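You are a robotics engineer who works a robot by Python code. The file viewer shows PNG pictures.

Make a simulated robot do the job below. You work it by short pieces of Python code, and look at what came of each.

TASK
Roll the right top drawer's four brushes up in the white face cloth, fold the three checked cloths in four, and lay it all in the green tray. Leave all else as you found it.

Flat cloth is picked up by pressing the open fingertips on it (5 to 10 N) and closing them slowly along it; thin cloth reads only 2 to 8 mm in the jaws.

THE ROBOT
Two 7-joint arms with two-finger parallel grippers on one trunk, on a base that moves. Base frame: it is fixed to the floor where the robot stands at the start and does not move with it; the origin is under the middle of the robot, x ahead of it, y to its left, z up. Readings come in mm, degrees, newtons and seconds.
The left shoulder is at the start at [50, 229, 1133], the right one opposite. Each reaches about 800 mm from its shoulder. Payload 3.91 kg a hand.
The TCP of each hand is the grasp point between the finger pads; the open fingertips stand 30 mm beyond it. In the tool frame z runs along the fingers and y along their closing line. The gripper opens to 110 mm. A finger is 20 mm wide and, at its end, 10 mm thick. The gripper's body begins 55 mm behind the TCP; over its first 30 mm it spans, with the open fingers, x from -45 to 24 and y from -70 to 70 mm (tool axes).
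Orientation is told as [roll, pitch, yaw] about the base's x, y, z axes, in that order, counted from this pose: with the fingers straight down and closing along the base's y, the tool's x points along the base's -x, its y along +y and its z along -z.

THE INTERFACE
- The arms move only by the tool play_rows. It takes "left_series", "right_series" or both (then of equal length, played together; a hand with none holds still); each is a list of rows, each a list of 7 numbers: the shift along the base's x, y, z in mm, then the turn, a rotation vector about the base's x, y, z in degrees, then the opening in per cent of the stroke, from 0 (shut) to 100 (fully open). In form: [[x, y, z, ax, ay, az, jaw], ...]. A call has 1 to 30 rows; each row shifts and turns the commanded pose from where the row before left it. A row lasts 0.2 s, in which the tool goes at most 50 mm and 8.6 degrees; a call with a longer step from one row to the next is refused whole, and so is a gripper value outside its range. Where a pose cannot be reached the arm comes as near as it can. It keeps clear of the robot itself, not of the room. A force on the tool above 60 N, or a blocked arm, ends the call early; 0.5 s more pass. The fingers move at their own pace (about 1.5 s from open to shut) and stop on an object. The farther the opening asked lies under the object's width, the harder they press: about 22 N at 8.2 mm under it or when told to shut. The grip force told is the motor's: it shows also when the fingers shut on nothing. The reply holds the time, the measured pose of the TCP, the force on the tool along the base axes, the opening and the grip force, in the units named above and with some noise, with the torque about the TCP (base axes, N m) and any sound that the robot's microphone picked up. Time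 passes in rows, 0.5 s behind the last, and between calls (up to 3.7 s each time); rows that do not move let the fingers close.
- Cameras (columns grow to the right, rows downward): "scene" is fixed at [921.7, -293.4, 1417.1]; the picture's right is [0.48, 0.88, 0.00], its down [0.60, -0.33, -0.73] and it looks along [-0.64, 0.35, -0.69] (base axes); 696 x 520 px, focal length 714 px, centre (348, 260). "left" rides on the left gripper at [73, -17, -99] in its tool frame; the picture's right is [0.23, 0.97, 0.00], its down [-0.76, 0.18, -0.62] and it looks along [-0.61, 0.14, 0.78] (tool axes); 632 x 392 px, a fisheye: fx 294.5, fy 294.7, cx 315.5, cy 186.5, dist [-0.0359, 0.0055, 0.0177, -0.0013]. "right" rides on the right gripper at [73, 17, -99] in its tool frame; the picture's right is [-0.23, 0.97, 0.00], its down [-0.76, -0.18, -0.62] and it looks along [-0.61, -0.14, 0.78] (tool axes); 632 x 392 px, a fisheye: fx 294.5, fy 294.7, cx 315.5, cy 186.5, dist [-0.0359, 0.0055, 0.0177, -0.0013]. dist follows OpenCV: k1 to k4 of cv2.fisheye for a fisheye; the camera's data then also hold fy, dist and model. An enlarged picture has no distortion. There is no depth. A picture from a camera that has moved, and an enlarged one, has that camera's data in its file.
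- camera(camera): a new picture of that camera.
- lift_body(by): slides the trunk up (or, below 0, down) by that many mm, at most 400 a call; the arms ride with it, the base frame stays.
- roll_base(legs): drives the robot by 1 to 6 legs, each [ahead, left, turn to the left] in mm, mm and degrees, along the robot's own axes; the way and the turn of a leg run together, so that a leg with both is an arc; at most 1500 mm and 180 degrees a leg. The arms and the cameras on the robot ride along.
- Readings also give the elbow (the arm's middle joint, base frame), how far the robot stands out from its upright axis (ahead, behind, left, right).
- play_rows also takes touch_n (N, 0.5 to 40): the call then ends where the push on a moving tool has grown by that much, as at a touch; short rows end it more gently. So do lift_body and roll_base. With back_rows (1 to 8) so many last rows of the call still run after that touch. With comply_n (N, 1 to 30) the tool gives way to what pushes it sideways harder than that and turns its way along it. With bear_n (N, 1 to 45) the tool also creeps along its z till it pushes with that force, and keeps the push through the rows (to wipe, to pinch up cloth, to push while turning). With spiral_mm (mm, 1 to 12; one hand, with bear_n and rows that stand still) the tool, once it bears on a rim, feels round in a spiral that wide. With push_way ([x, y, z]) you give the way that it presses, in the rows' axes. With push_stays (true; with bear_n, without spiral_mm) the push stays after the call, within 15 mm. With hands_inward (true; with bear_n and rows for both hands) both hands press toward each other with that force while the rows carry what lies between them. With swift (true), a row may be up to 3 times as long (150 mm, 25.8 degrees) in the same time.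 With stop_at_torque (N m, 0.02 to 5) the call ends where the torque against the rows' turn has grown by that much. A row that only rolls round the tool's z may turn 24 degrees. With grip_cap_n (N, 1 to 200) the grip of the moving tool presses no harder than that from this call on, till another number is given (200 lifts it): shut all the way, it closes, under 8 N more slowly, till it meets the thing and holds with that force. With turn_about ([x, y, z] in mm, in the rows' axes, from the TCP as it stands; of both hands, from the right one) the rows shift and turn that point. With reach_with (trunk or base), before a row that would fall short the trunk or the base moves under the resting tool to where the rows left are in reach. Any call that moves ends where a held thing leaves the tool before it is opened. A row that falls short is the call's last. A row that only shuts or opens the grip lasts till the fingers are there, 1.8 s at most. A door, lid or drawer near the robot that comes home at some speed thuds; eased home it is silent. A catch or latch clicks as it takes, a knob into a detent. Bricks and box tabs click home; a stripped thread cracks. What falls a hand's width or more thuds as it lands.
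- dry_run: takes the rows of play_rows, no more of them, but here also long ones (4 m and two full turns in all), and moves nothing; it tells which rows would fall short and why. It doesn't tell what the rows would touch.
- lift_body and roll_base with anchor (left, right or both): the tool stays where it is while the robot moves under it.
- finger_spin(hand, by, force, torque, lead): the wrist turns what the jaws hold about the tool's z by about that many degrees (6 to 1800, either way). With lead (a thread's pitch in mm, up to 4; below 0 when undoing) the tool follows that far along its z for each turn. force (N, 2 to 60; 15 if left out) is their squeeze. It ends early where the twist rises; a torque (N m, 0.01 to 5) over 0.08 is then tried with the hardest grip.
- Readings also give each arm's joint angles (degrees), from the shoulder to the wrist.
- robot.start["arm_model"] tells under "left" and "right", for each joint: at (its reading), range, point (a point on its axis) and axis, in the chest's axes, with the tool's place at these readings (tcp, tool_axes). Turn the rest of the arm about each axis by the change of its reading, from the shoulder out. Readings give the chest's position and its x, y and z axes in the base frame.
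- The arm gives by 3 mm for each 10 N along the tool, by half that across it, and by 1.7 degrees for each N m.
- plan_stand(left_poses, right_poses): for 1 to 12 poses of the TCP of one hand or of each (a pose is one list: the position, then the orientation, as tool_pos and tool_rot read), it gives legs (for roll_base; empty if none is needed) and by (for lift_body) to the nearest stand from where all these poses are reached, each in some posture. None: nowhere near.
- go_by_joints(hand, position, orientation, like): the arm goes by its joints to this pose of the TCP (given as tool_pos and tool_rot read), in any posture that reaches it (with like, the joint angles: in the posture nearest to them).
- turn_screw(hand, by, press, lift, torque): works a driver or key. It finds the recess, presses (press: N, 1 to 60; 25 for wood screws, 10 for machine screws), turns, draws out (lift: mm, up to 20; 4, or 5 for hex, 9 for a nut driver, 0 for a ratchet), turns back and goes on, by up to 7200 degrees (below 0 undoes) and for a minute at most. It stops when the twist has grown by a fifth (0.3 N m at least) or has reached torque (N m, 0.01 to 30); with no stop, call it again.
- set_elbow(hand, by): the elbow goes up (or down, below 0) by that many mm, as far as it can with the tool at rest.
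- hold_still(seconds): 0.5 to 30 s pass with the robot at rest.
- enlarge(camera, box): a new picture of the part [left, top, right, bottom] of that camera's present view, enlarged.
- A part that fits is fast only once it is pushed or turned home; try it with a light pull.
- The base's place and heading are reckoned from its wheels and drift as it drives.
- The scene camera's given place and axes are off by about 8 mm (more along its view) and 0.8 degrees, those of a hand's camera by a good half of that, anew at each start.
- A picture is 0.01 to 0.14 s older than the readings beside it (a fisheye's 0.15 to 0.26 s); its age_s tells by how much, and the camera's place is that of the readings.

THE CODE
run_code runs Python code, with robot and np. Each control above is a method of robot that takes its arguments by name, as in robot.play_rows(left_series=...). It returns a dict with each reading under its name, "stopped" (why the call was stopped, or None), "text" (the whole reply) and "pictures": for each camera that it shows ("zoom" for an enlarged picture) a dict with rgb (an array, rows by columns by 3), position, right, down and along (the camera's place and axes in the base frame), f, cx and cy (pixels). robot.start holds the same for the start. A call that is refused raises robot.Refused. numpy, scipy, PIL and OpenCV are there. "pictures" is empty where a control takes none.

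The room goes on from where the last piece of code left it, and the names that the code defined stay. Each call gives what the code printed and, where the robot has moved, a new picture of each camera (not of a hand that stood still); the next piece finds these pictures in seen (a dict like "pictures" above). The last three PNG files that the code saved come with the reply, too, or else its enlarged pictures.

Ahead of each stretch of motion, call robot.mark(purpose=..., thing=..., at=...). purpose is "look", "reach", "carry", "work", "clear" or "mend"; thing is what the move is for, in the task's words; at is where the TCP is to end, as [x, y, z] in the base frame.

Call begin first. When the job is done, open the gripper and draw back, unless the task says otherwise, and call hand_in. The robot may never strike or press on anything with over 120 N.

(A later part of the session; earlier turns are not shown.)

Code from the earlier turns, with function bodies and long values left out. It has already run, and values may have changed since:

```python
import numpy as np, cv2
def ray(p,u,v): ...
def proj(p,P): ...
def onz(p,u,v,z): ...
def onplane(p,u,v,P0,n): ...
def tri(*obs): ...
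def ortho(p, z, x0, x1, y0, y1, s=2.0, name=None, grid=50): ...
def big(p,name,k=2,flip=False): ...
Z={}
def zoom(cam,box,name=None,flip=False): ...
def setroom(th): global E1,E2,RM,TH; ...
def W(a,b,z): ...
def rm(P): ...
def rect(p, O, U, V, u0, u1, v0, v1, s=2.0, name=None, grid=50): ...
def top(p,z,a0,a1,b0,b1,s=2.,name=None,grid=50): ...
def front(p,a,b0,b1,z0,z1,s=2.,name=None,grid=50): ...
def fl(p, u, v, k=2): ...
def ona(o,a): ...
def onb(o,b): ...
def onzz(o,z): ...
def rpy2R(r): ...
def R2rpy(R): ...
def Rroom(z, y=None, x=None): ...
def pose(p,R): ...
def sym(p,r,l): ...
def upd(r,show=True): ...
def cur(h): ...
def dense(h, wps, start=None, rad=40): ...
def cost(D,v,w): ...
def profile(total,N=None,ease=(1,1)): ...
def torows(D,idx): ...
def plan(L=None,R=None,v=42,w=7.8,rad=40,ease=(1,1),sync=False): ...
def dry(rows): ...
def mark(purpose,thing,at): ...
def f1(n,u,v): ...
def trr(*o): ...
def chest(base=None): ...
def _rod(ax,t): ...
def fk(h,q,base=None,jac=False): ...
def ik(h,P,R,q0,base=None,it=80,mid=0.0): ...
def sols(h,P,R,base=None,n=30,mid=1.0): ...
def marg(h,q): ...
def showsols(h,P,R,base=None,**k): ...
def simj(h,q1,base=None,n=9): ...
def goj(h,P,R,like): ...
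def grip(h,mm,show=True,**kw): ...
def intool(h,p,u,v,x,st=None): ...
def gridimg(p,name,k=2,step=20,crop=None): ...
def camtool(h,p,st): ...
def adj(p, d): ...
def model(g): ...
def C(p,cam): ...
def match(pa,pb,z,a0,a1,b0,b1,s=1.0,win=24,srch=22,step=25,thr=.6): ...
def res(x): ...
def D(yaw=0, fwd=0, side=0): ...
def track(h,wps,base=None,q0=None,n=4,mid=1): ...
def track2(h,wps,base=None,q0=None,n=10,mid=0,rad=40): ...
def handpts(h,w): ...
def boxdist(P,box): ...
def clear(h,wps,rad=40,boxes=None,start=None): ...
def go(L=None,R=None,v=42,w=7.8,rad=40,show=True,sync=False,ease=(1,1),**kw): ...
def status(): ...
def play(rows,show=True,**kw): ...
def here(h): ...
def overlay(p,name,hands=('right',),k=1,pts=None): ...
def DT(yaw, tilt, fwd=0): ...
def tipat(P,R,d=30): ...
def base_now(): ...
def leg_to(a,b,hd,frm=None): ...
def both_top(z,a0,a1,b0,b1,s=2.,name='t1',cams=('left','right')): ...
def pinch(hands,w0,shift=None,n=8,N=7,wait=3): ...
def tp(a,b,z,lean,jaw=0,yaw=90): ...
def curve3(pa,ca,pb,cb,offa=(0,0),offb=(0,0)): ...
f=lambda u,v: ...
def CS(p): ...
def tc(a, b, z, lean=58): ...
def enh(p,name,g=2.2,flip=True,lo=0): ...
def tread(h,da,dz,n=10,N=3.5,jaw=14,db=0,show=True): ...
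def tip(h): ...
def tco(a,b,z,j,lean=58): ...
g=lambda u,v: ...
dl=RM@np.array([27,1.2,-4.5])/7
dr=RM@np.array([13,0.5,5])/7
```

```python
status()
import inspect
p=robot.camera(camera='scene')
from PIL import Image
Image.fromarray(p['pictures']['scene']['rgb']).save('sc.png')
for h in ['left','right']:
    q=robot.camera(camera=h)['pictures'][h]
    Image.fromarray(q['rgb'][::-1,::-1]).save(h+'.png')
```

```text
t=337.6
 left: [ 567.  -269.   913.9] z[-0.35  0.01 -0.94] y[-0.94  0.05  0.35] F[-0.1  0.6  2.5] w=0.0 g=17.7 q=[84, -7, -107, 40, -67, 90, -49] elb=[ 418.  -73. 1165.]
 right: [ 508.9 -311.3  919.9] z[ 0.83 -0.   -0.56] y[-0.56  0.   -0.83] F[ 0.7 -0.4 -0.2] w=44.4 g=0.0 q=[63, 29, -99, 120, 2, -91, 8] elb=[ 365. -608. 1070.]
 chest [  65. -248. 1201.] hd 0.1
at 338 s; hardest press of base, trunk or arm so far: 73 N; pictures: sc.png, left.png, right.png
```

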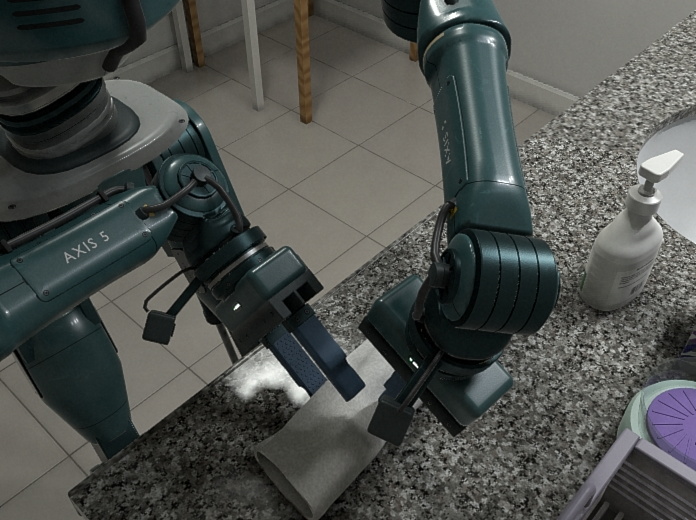

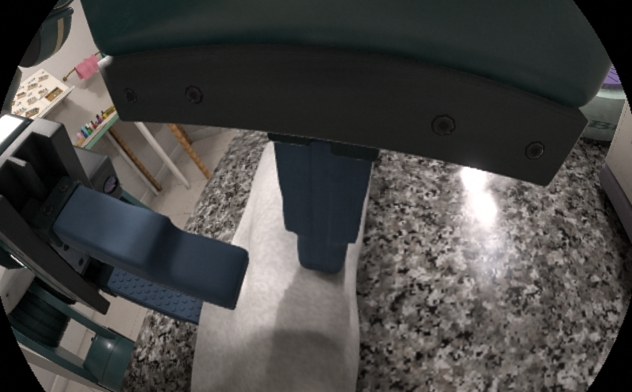

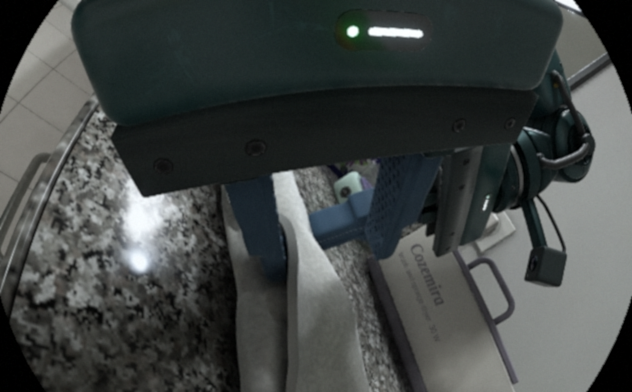

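```python
p=zoom('scene',[230,400,390,520],'z1'); enh(p,'z1',2.0,False)
print(tip('right'),tip('left'))
```

```text
[ 533.8 -311.3  903.1] [ 556.5 -268.9  885.8]
at 338 s; hardest press of base, trunk or arm so far: 73 N; pictures: z1.png
```

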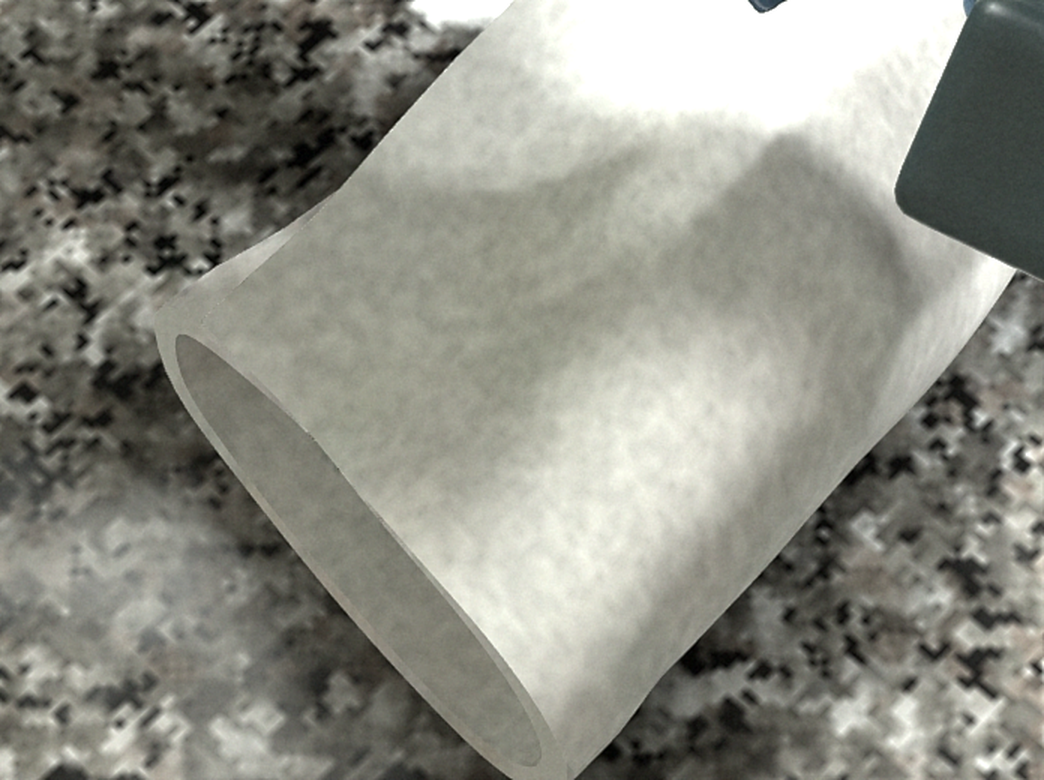

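```python
R56=cur('right')[1] if isinstance(cur('right'),tuple) else None
print(cur('right'))
P=here('right'); print(P)
wps=[((478,-311,921),None,None),((465,-340,960),None,30),((535,-455,935),D(90,0,40),14)]
try:
    print(track2('right',wps))
except Exception as e: print('err',e)
```

```text
(array([ 583. , -126.6,  919.9]), array([[ 0.32556766, -0.53056511,  0.78262786],
       [-0.94551714, -0.1811597 ,  0.27051526],
       [-0.00174533, -0.82805907, -0.56063814]]))
[ 508.93690637 -311.28730352  919.9       ]
(array([[  62.7       ,   28.7       ,  -99.4       ,  120.5       ,    2.3       ,  -91.3       ,    8.5       ],
       [  62.55047751,   28.7009934 ,  -99.54665088,  120.9923697 ,    2.08193126,  -91.80628207,    8.64269239],
       [  62.39783297,   28.69380182,  -99.69800051,  121.47894338,    1.85872204,  -92.3177163 ,    8.78478219],
       [  62.24337931,   28.68144   ,  -99.85209118,  121.96105375,    1.63327569,  -92.83095984,    8.92572011],
       [  62.08710317,   28.66390876, -100.00895094,  122.4387188 ,    1.40555634,  -93.34601734,    9.06550618],
       [  61.92897961,   28.64116929, -100.16862978,  122.91192084,    1.1755099 ,  -93.86292769,    9.20413424],
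       [  61.79219252,   28.64566868, -100.31392452,  123.40619348,    0.96928063,  -94.37215435,    9.32534277],
       [  61.70031573,   28.71061999, -100.42684566,  123.94837124,    0.81343338,  -94.86403952,    9.4131852 ],
       [  61.65389139,   28.83701612, -100.50625799,  124.53977826,    0.70875775,  -95.33820231,    9.46805694],
       [  61.65335458,   29.02562944, -100.55107518,  125.18093408,    0.65615795,  -95.79406442,    9.49026887],
       [  61.69917588,   29.27729302, -100.56002839,  125.87193014,    0.65691742,  -96.23070742,    9.4800334 ],
       [  61.79186963,   29.59292329, -100.53164144,  126.61242705,    0.71273393,  -96.64685016,    9.43746418],
       [  61.93200257,   29.97354225, -100.46420614,  127.40164599,    0.82575747,  -97.04082556,    9.36257326],
       [  62.12020389,   30.42030005, -100.35575701,  128.23835569,    0.99863259,  -97.41055532,    9.25526542],
       [  62.35717685,   30.93449801, -100.20404531,  129.12085399,    1.23454516,  -97.7535222 ,    9.11532926],
       [  62.64371207,   31.51761154, -100.00651352,  130.04694317,    1.53727346,  -98.0667396 ,    8.94242455],
       [  62.95274196,   32.18281546,  -99.79608472,  130.94128817,    1.86239965,  -98.26657911,    8.75632209],
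       [  63.2560128 ,   32.94651287,  -99.61059418,  131.73070041,    2.15911456,  -98.26731328,    8.57514167],
       [  63.55260474,   33.81289367,  -99.45392871,  132.41431916,    2.42282916,  -98.06332924,    8.39630349],
       [  63.84151821,   34.78318573,  -99.32822303,  132.9893291 ,    2.65078543,  -97.65047185,    8.21751689],
       [  64.12148041,   35.85633542,  -99.23500121,  133.45152445,    2.8405957 ,  -97.02553485,    8.03673827],
       [  65.25466337,   41.174116  ,  -95.9404555 ,  134.7719504 ,   10.42511016,  -88.9457108 ,    7.01672154],
       [  66.53782956,   46.519689  ,  -93.14799297,  134.66719173,   18.69474072,  -79.96346538,    4.87173988],
       [  67.93809181,   51.51707275,  -91.10344576,  133.03926636,   27.82892308,  -70.56500585,    1.07806965],
       [  69.51506664,   55.69676931,  -89.95958501,  130.08567918,   38.27983163,  -61.71253332,   -4.79505402],
       [  71.27643737,   58.80910673,  -89.71673535,  126.05394031,   50.50762512,  -54.31013599,  -13.0853137 ],
       [  72.95182155,   60.79834096,  -90.05979922,  121.06187336,   64.67154542,  -49.12973747,  -23.93994033],
       [  73.94248624,   61.69674314,  -90.22663118,  115.21436564,   80.07356218,  -46.9778467 ,  -36.68731079],
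       [  73.74494534,   61.58830999,  -89.4869279 ,  108.59376983,   94.89299963,  -48.24365114,  -49.49742994],
       [  72.59488902,   60.55430768,  -87.93739609,  101.25103853,  107.4356514 ,  -52.43982976,  -60.52452772],
       [  71.17924434,   58.65903746,  -86.26323501,   93.17952139,  117.30731133,  -58.63446905,  -69.17909676]]), array([0.        , 0.01876598, 0.01916506, 0.01936116, 0.01955764, 0.01975585, 0.0183343 , 0.01537527, 0.01238596, 0.00926874, 0.00621077, 0.00481301,
       0.00772361, 0.01332847, 0.02044871, 0.02890811, 0.03517504, 0.04053546, 0.047181  , 0.05394491, 0.06051229, 0.02446387, 0.02691607, 0.03607029,
       0.05730886, 0.08802354, 0.11815035, 0.10942531, 0.07781576, 0.0938224 , 0.0830326 ]))
at 338 s; hardest press of base, trunk or arm so far: 73 N; pictures: none, as the robot has not moved
```

```python
wps=[((476,-311,921),None,None),((462,-345,955),None,44),((530,-475,925),D(90,15,42),70)]
Q,E=track2('right',wps); print(Q[-1].round(),E.max())
mark('clear','white face cloth',(530,-475,925))
go(R=wps,rad=25)
p=zoom('right',[215,60,415,260],'z1'); enh(p,'z1',1.6,True)
```

```text
[ 73.  68. -95. 103. 114. -37. -69.] 0.16180315392445865
t=340.8
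 left: [ 567.  -268.7  913.9] z[-0.35  0.01 -0.94] y[-0.94  0.05  0.35] F[-0.3  0.3  2.6] w=0.0 g=17.2 q=[84, -7, -107, 40, -67, 90, -49] elb=[ 419.  -73. 1165.]
 right: [ 529.5 -474.3  924.9] z[ 0.26  0.65 -0.72] y[-0.97  0.18 -0.19] F[ 0.3 -0.2 -0.4] w=69.5 g=0.0 q=[70, 68, -92, 104, 113, -38, -68] elb=[ 243. -756. 1156.]
 chest [  65. -248. 1202.] hd 0.1
at 341 s; hardest press of base, trunk or arm so far: 73 N; pictures: scene, right, z1.png
```

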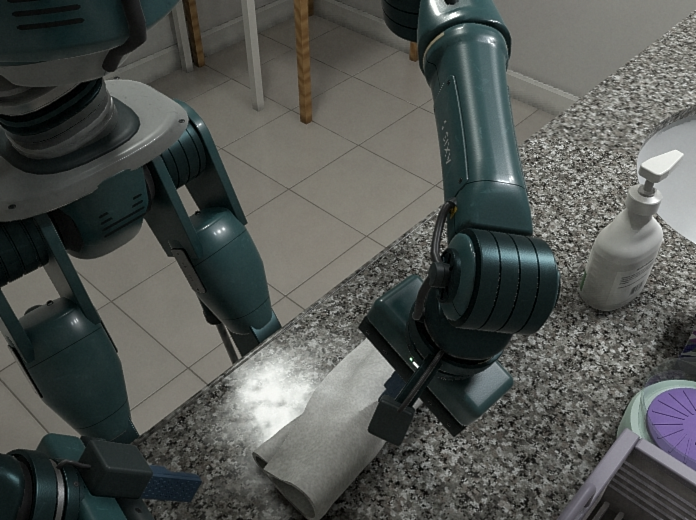

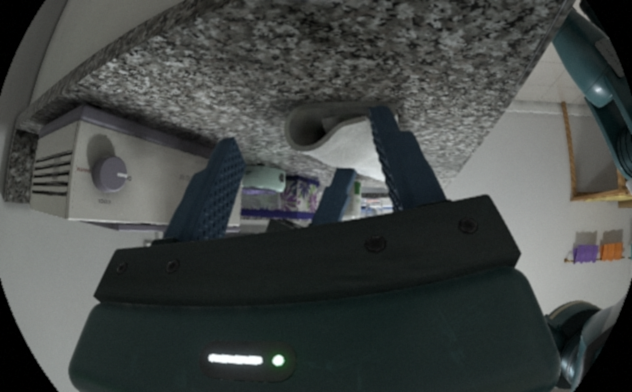

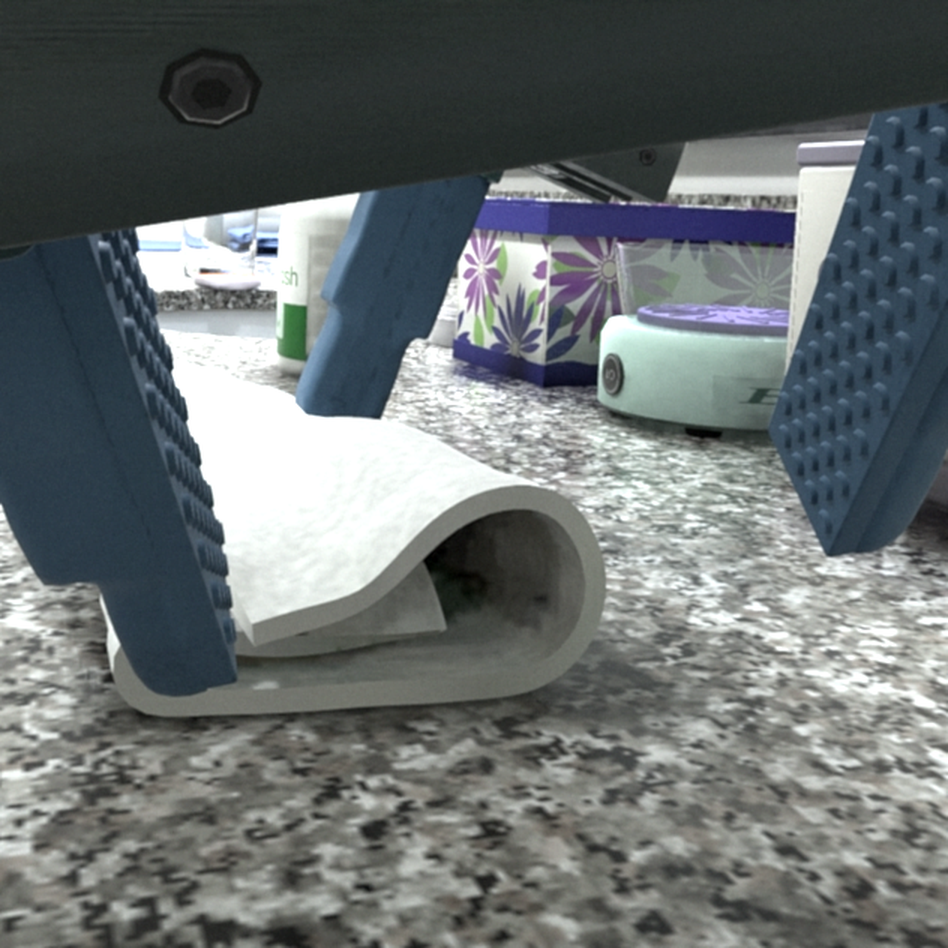

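```python
p=zoom('right',[280,85,400,165],'z1'); enh(p,'z1',3.0,True)
print(p['rgb'].shape)
q=zoom('scene',[230,380,410,520],'z2'); enh(q,'z2',2.0,False)
```

```text
(632, 632, 3)
at 341 s; hardest press of base, trunk or arm so far: 73 N; pictures: z1.png, z2.png
```

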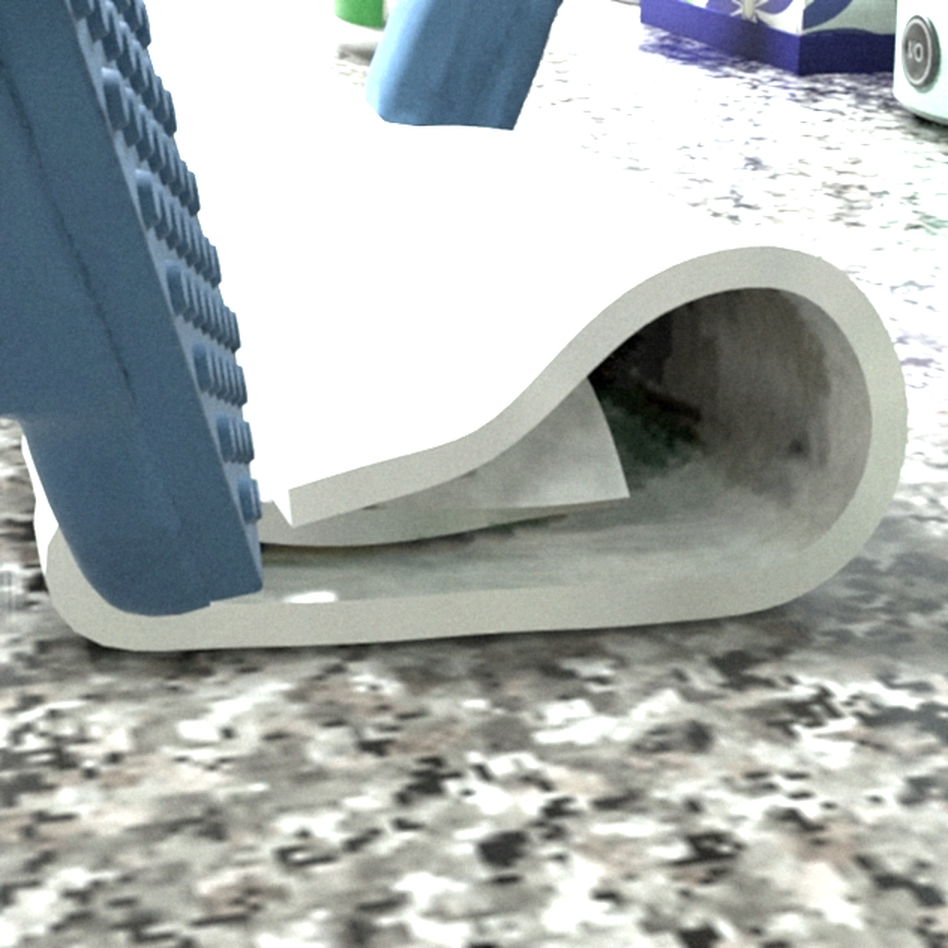

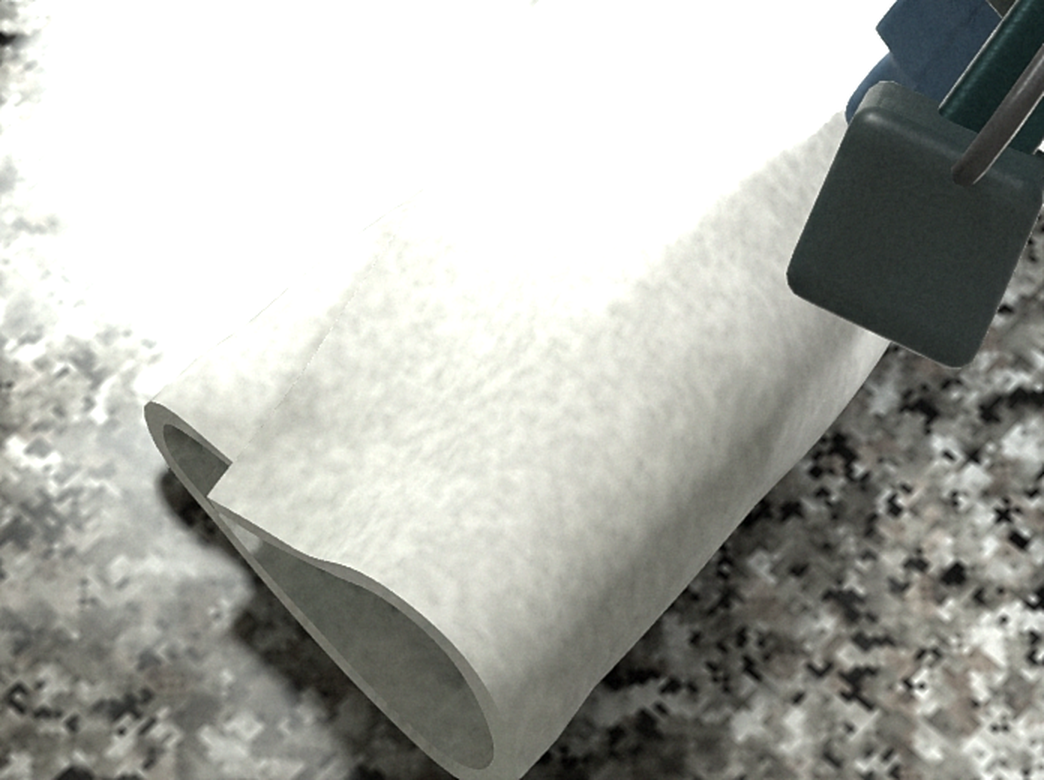

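```python
pz=C(Z['z1'],'right')
f=lambda x,y:(pz,632-x/1.5,632-y/1.5)
for nm,xy,zs in [('inner corner',(628,497),(863,866,870,874)),('inner edge hi',(590,380),(875,880,885)),('outer corner',(293,520),(868,872,876)),('bottom near',(150,650),(859,)),('bottom far',(750,612),(859,)),('far side',(908,410),(875,))]:
    print(nm,[onzz(f(*xy),z) for z in zs])
ps=CS(Z['z2']); print(Z['z2']['rgb'].shape)
k=Z['z2']['rgb'].shape[1]/1044
print(trr(f(293,490),(ps,208*k,497*k)))
```

```text
inner corner [array([ 557. , -373.9,  863. ]), array([ 554.3, -381.6,  866. ]), array([ 550.6, -391.9,  870. ]), array([ 547. , -402.1,  874. ])]
inner edge hi [array([ 553.5, -369.3,  875. ]), array([ 548.5, -384.6,  880. ]), array([ 543.5, -399.8,  885. ])]
outer corner [array([ 518.2, -385.6,  868. ]), array([ 516.3, -395.9,  872. ]), array([ 514.4, -406.2,  876. ])]
bottom near [array([ 503.9, -392.1,  859. ])]
bottom far [array([ 562.3, -397.2,  859. ])]
far side [array([ 584.1, -386.3,  875. ])]
(520, 696, 3)
(array([ 517. , -393.2,  873.7]), [0.3, 0.3])
at 341 s; hardest press of base, trunk or arm so far: 73 N; pictures: none, as the robot has not moved
```

```python
mark('work','roll up the face cloth',(535,-269,915))
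go(L=[tp(556,-269,897,-17,0),tp(536,-269,898,2,18),tp(535,-269,889,4,18)],rad=6)
p=zoom('right',[270,85,410,185],'z1'); enh(p,'z1',2.0,True)
print(tip('left'))
```

```text
t=342.4
 left: [ 532.9 -269.   919.3] z[ 0.07 -0.01 -1.  ] y[-1.   -0.   -0.07] F[-0.4  0.3  0.5] w=18.0 g=0.1 q=[95, 6, -114, 83, -86, 66, -14] elb=[ 424.   -5. 1220.]
 right: [ 529.4 -474.4  925.2] z[ 0.26  0.65 -0.72] y[-0.97  0.18 -0.19] F[ 0.4 -0.  -0.3] w=69.5 g=0.1 q=[70, 68, -92, 104, 112, -38, -67] elb=[ 243. -756. 1156.]
 chest [  65. -248. 1202.] hd 0.1
[ 535.  -269.3  889.4]
at 342 s; hardest press of base, trunk or arm so far: 73 N; pictures: scene, left, z1.png
```

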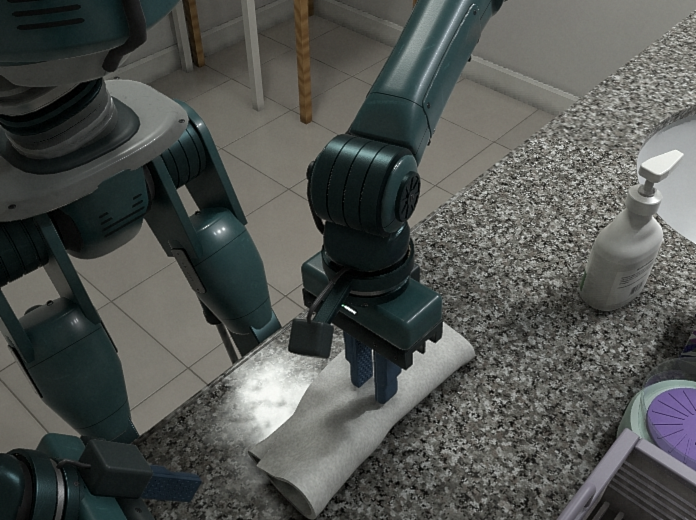

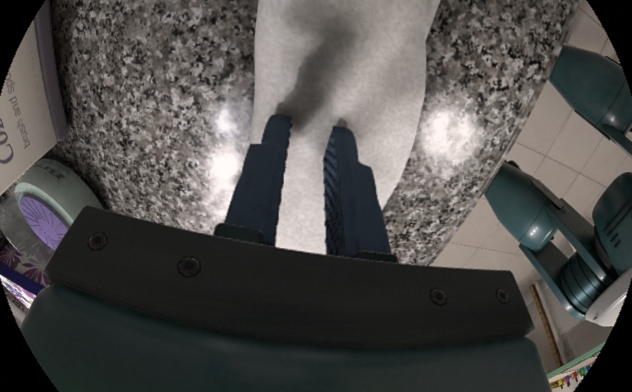

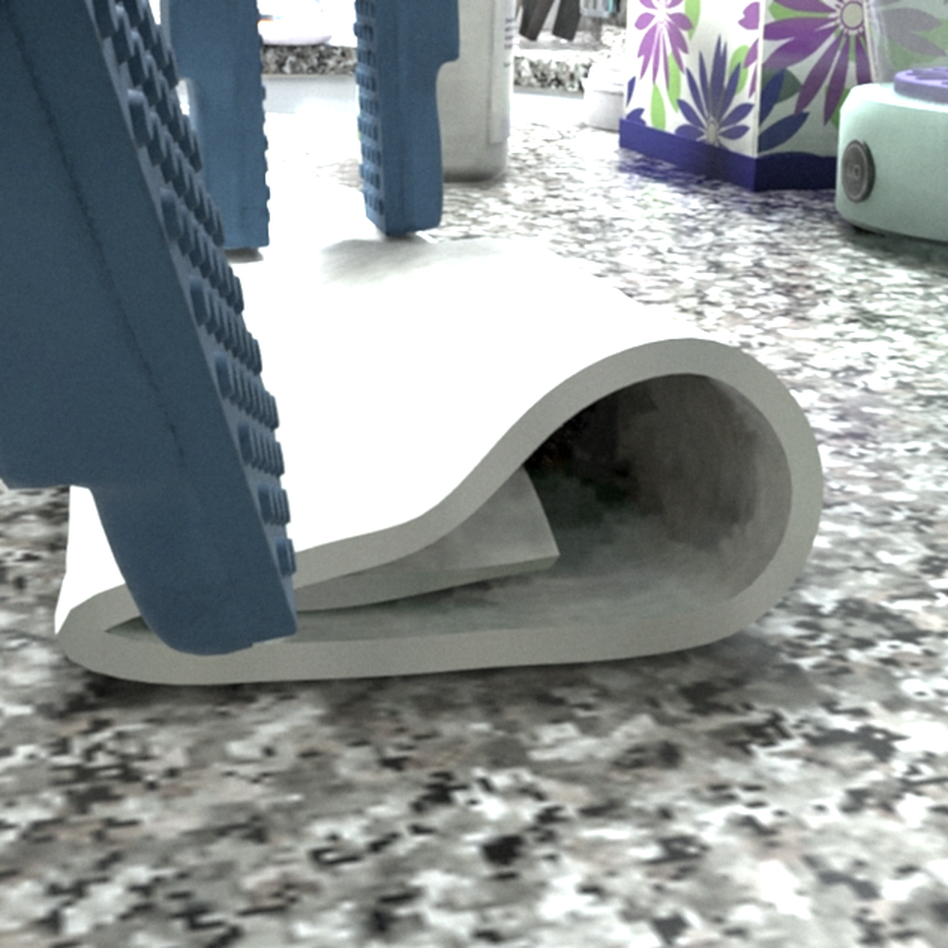

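```python
ps=CS(zoom('scene',[220,300,500,520]))
pl=C(zoom('left',[200,0,500,230]),'left')
Image.fromarray(np.vstack([top(ps,876,460,620,-410,-130,3.,None,20),top(pl,876,460,620,-410,-130,3.,None,20)])).save('t1.png')
```

```text
at 343 s; hardest press of base, trunk or arm so far: 73 N; pictures: t1.png
```

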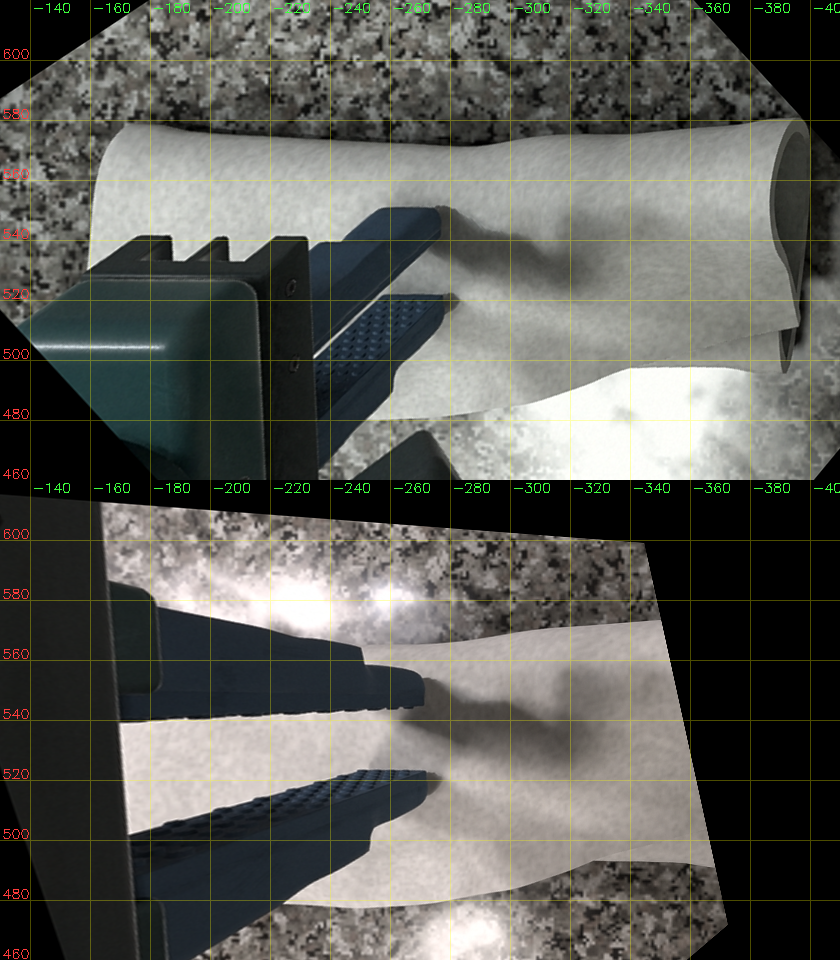

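```python
mark('work','roll up the face cloth',(591,-269,915))
d=RM@np.array([56,0,2.])/10
rows=[[0,0,-2.5,0,0,0,18/1.1],[0,0,-2,0,0,0,18/1.1],[0,0,0,0,0,0,18/1.1]]+[[*map(float,d),0,0,0,18/1.1]]*10
r=play({'left_series':rows},bear_n=3,push_way=[0,0,-1])
print(tip('left'))
p=zoom('right',[240,85,400,195],'z1'); enh(p,'z1',2.0,True)
ps=CS(zoom('scene',[220,300,500,520]))
pl=C(zoom('left',[200,0,500,230]),'left')
Image.fromarray(np.vstack([top(ps,876,480,640,-410,-130,3.,None,20),top(pl,876,480,640,-410,-130,3.,None,20)])).save('t1.png')
```

```text
t=345.7
 left: [ 588.4 -269.5  917.4] z[ 0.07 -0.01 -1.  ] y[-1.   -0.   -0.07] F[-1.6  0.7  2.8] w=18.2 g=0.6 q=[92, 2, -112, 66, -83, 69, -27] elb=[ 425.  -26. 1202.]
 right: [ 529.3 -474.5  925.3] z[ 0.26  0.65 -0.72] y[-0.96  0.18 -0.19] F[ 0.3 -0.2 -0.3] w=69.5 g=0.0 q=[70, 68, -92, 104, 112, -38, -67] elb=[ 243. -756. 1156.]
 chest [  65. -248. 1202.] hd 0.1
[ 590.4 -269.7  887.5]
at 346 s; hardest press of base, trunk or arm so far: 73 N; pictures: scene, left, z1.png, t1.png
```

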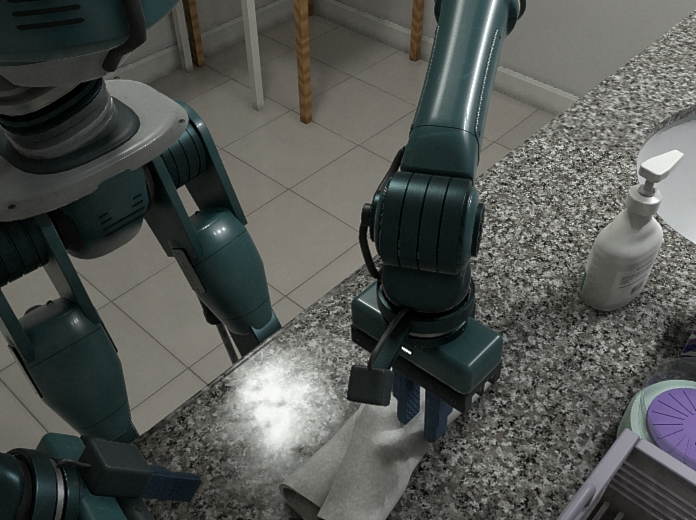

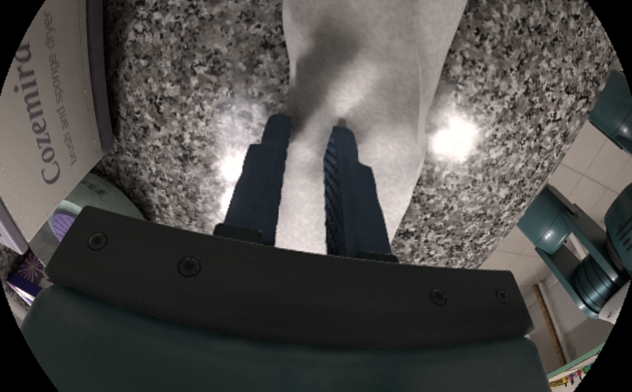

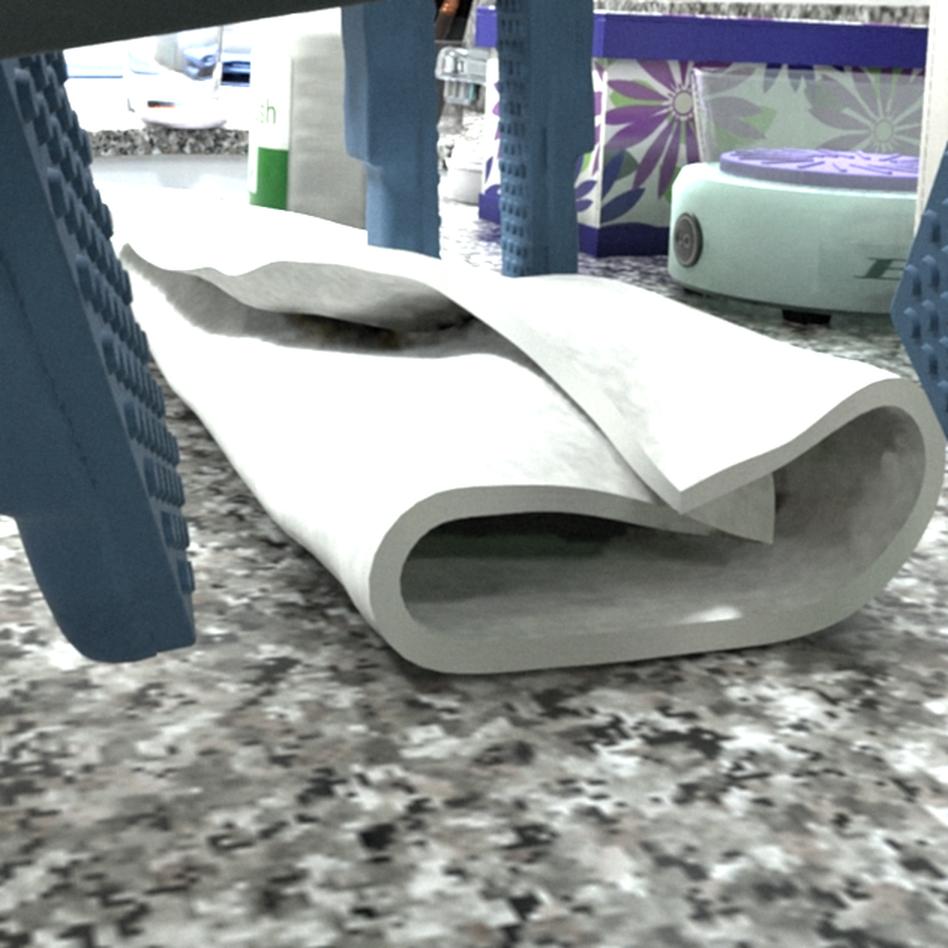

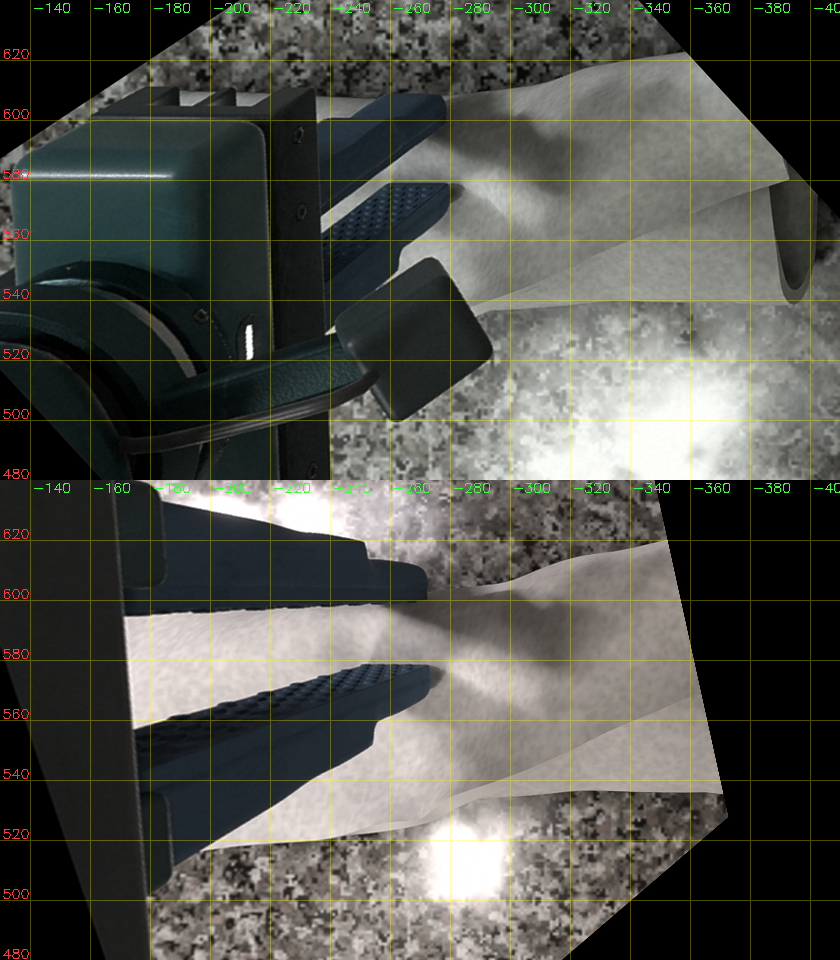

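```python
p=zoom('right',[290,130,380,190],'z1'); enh(p,'z1',1.3,True)
p=zoom('right',[240,90,340,160],'z2'); enh(p,'z2',3.0,True)
p=zoom('left',[250,0,490,240],'z3'); enh(p,'z3',1.5,True,40)
```

```text
at 346 s; hardest press of base, trunk or arm so far: 73 N; pictures: z1.png, z2.png, z3.png
```

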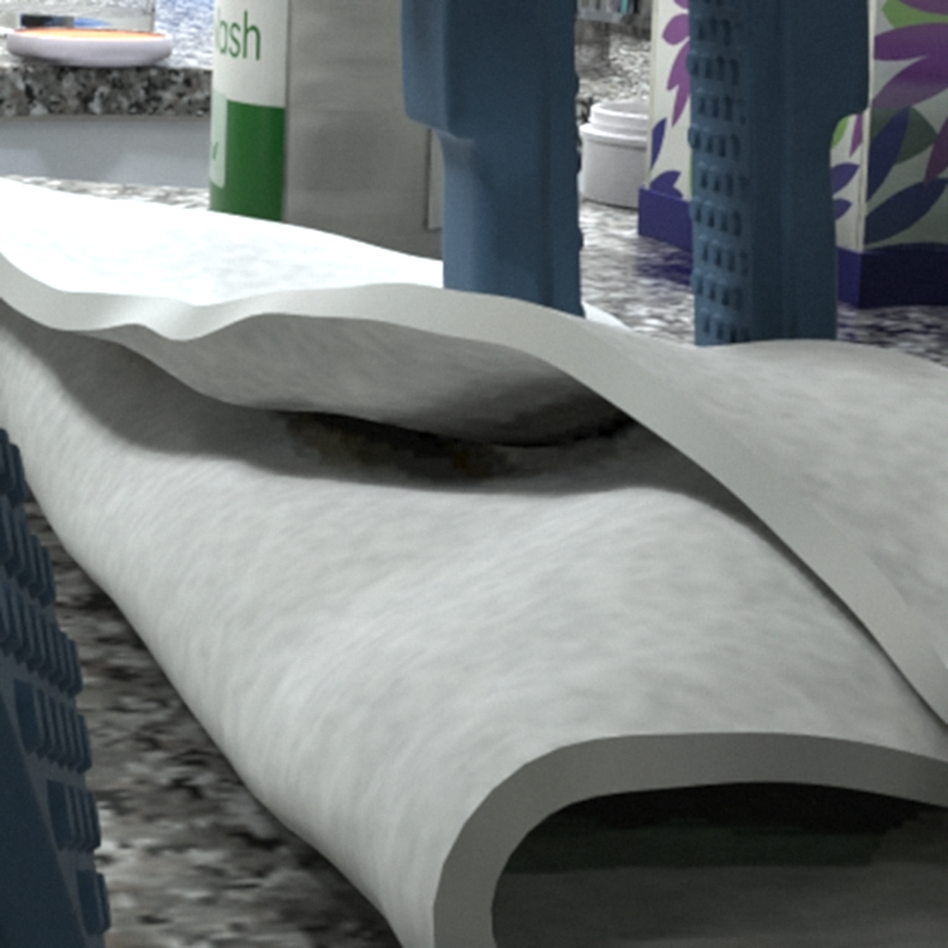

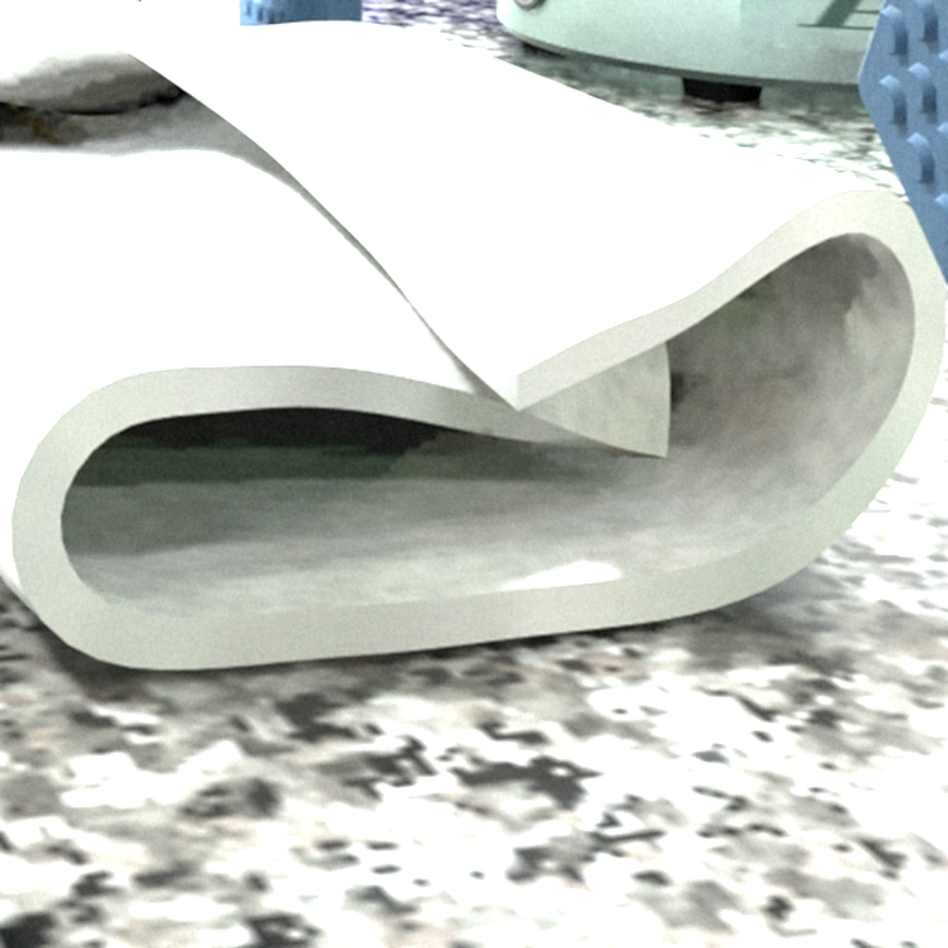

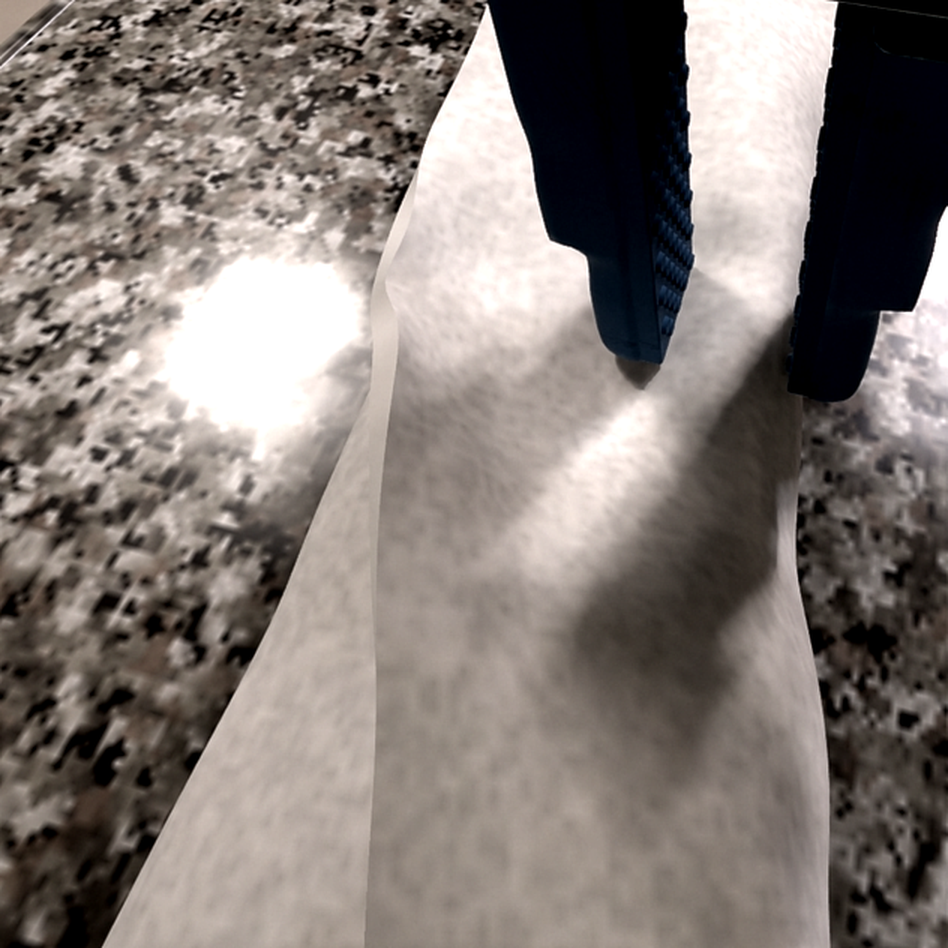

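```python
mark('work','roll up the face cloth',(618,-269,915))
tread('left',30,0,n=6,N=3,jaw=18)
print(tip('left'))
def views(a0=500,a1=680,box=[215,80,385,195]):
    p=zoom('right',box,'z1'); enh(p,'z1',1.8,True)
    ps=CS(zoom('scene',[220,300,520,520]))
    pl=C(zoom('left',[200,0,500,230]),'left')
    Image.fromarray(np.vstack([top(ps,876,a0,a1,-410,-130,3.,None,20),top(pl,876,a0,a1,-410,-130,3.,None,20)])).save('t1.png')
views()
```

```text
t=347.6
 left: [ 618.4 -268.7  919.1] z[ 0.07 -0.   -1.  ] y[-1.   -0.   -0.07] F[-0.7  1.1  4.4] w=18.0 g=0.0 q=[90, -1, -111, 55, -81, 70, -34] elb=[ 424.  -44. 1193.]
 right: [ 529.2 -474.3  925.5] z[ 0.26  0.65 -0.72] y[-0.96  0.18 -0.19] F[ 0.4 -0.1 -0.3] w=69.5 g=0.1 q=[70, 68, -92, 104, 112, -38, -67] elb=[ 243. -756. 1156.]
 chest [  64. -248. 1202.] hd 0.1
[ 620.5 -268.8  889.2]
at 348 s; hardest press of base, trunk or arm so far: 73 N; pictures: scene, left, z1.png, t1.png
```

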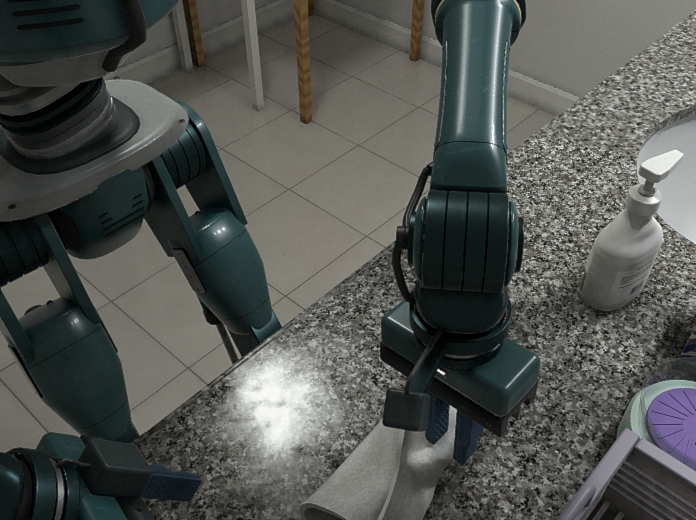

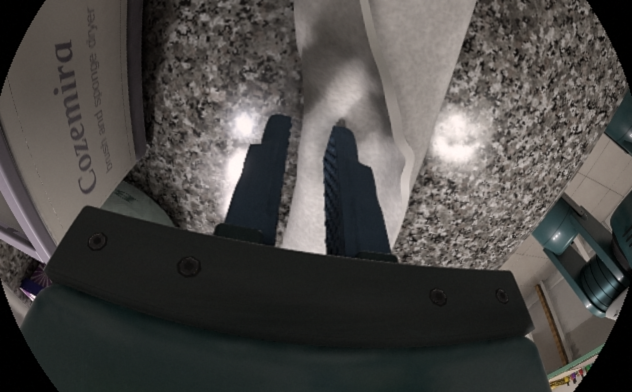

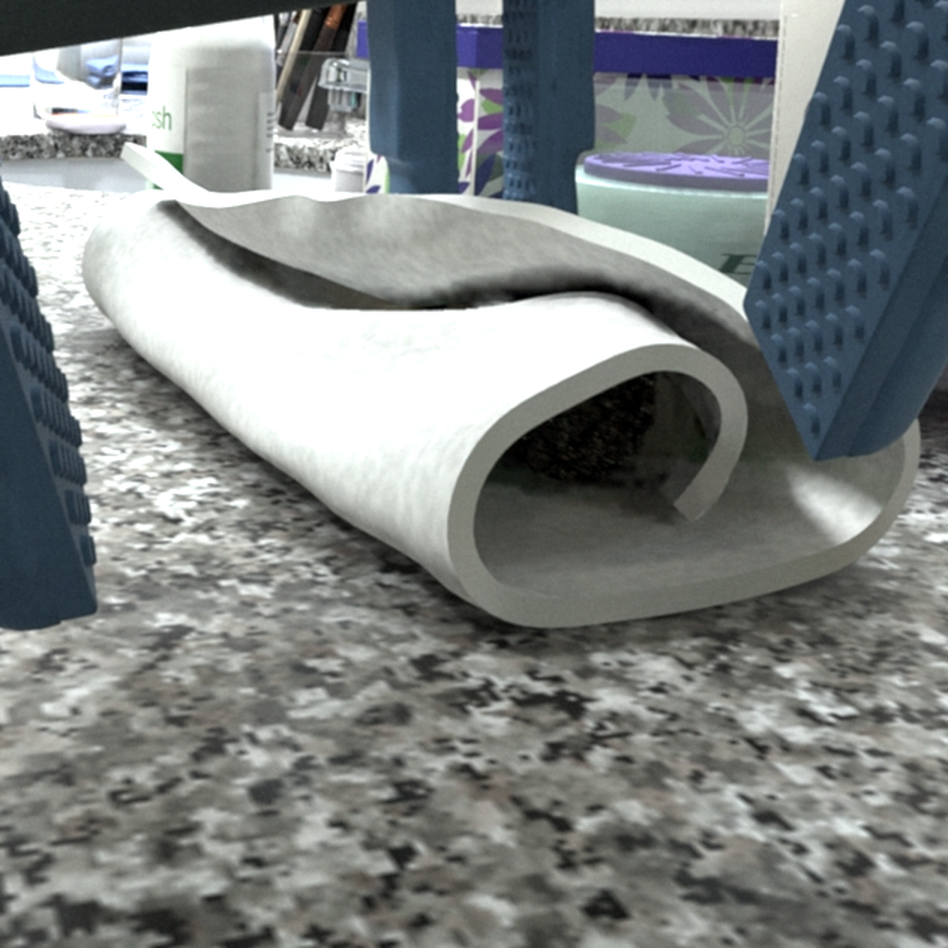

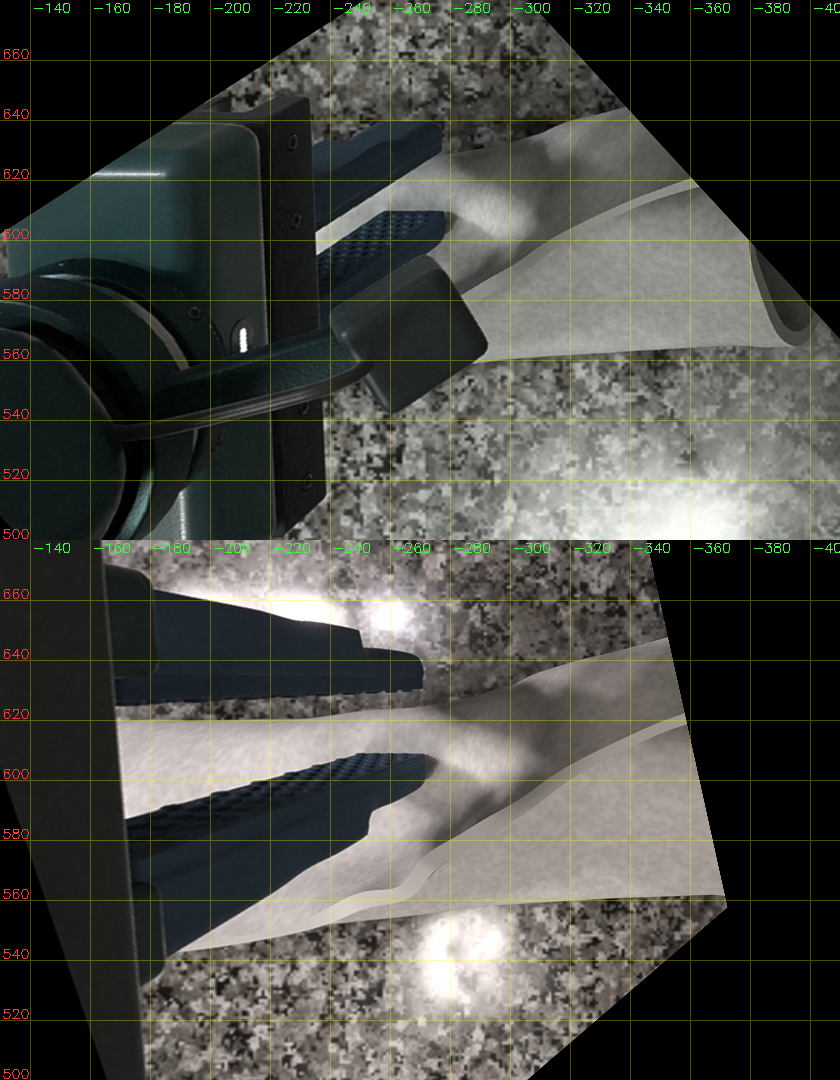

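```python
mark('work','roll up the face cloth',(636,-269,917))
tread('left',18,0,n=5,N=3,jaw=18)
print(tip('left'))
views(510,690)
```

```text
t=349.5
 left: [ 636.9 -269.2  920.3] z[ 0.07 -0.   -1.  ] y[-1.   -0.   -0.07] F[-0.4  0.8  2.2] w=18.0 g=0.1 q=[88, -4, -110, 47, -81, 72, -39] elb=[ 422.  -59. 1186.]
 right: [ 529.3 -474.4  925.4] z[ 0.26  0.65 -0.72] y[-0.96  0.18 -0.19] F[ 0.4 -0.1 -0.1] w=69.5 g=0.1 q=[70, 68, -92, 104, 112, -38, -67] elb=[ 243. -756. 1156.]
 chest [  65. -248. 1202.] hd 0.1
[ 639.  -269.3  890.4]
at 350 s; hardest press of base, trunk or arm so far: 73 N; pictures: scene, left, z1.png, t1.png
```

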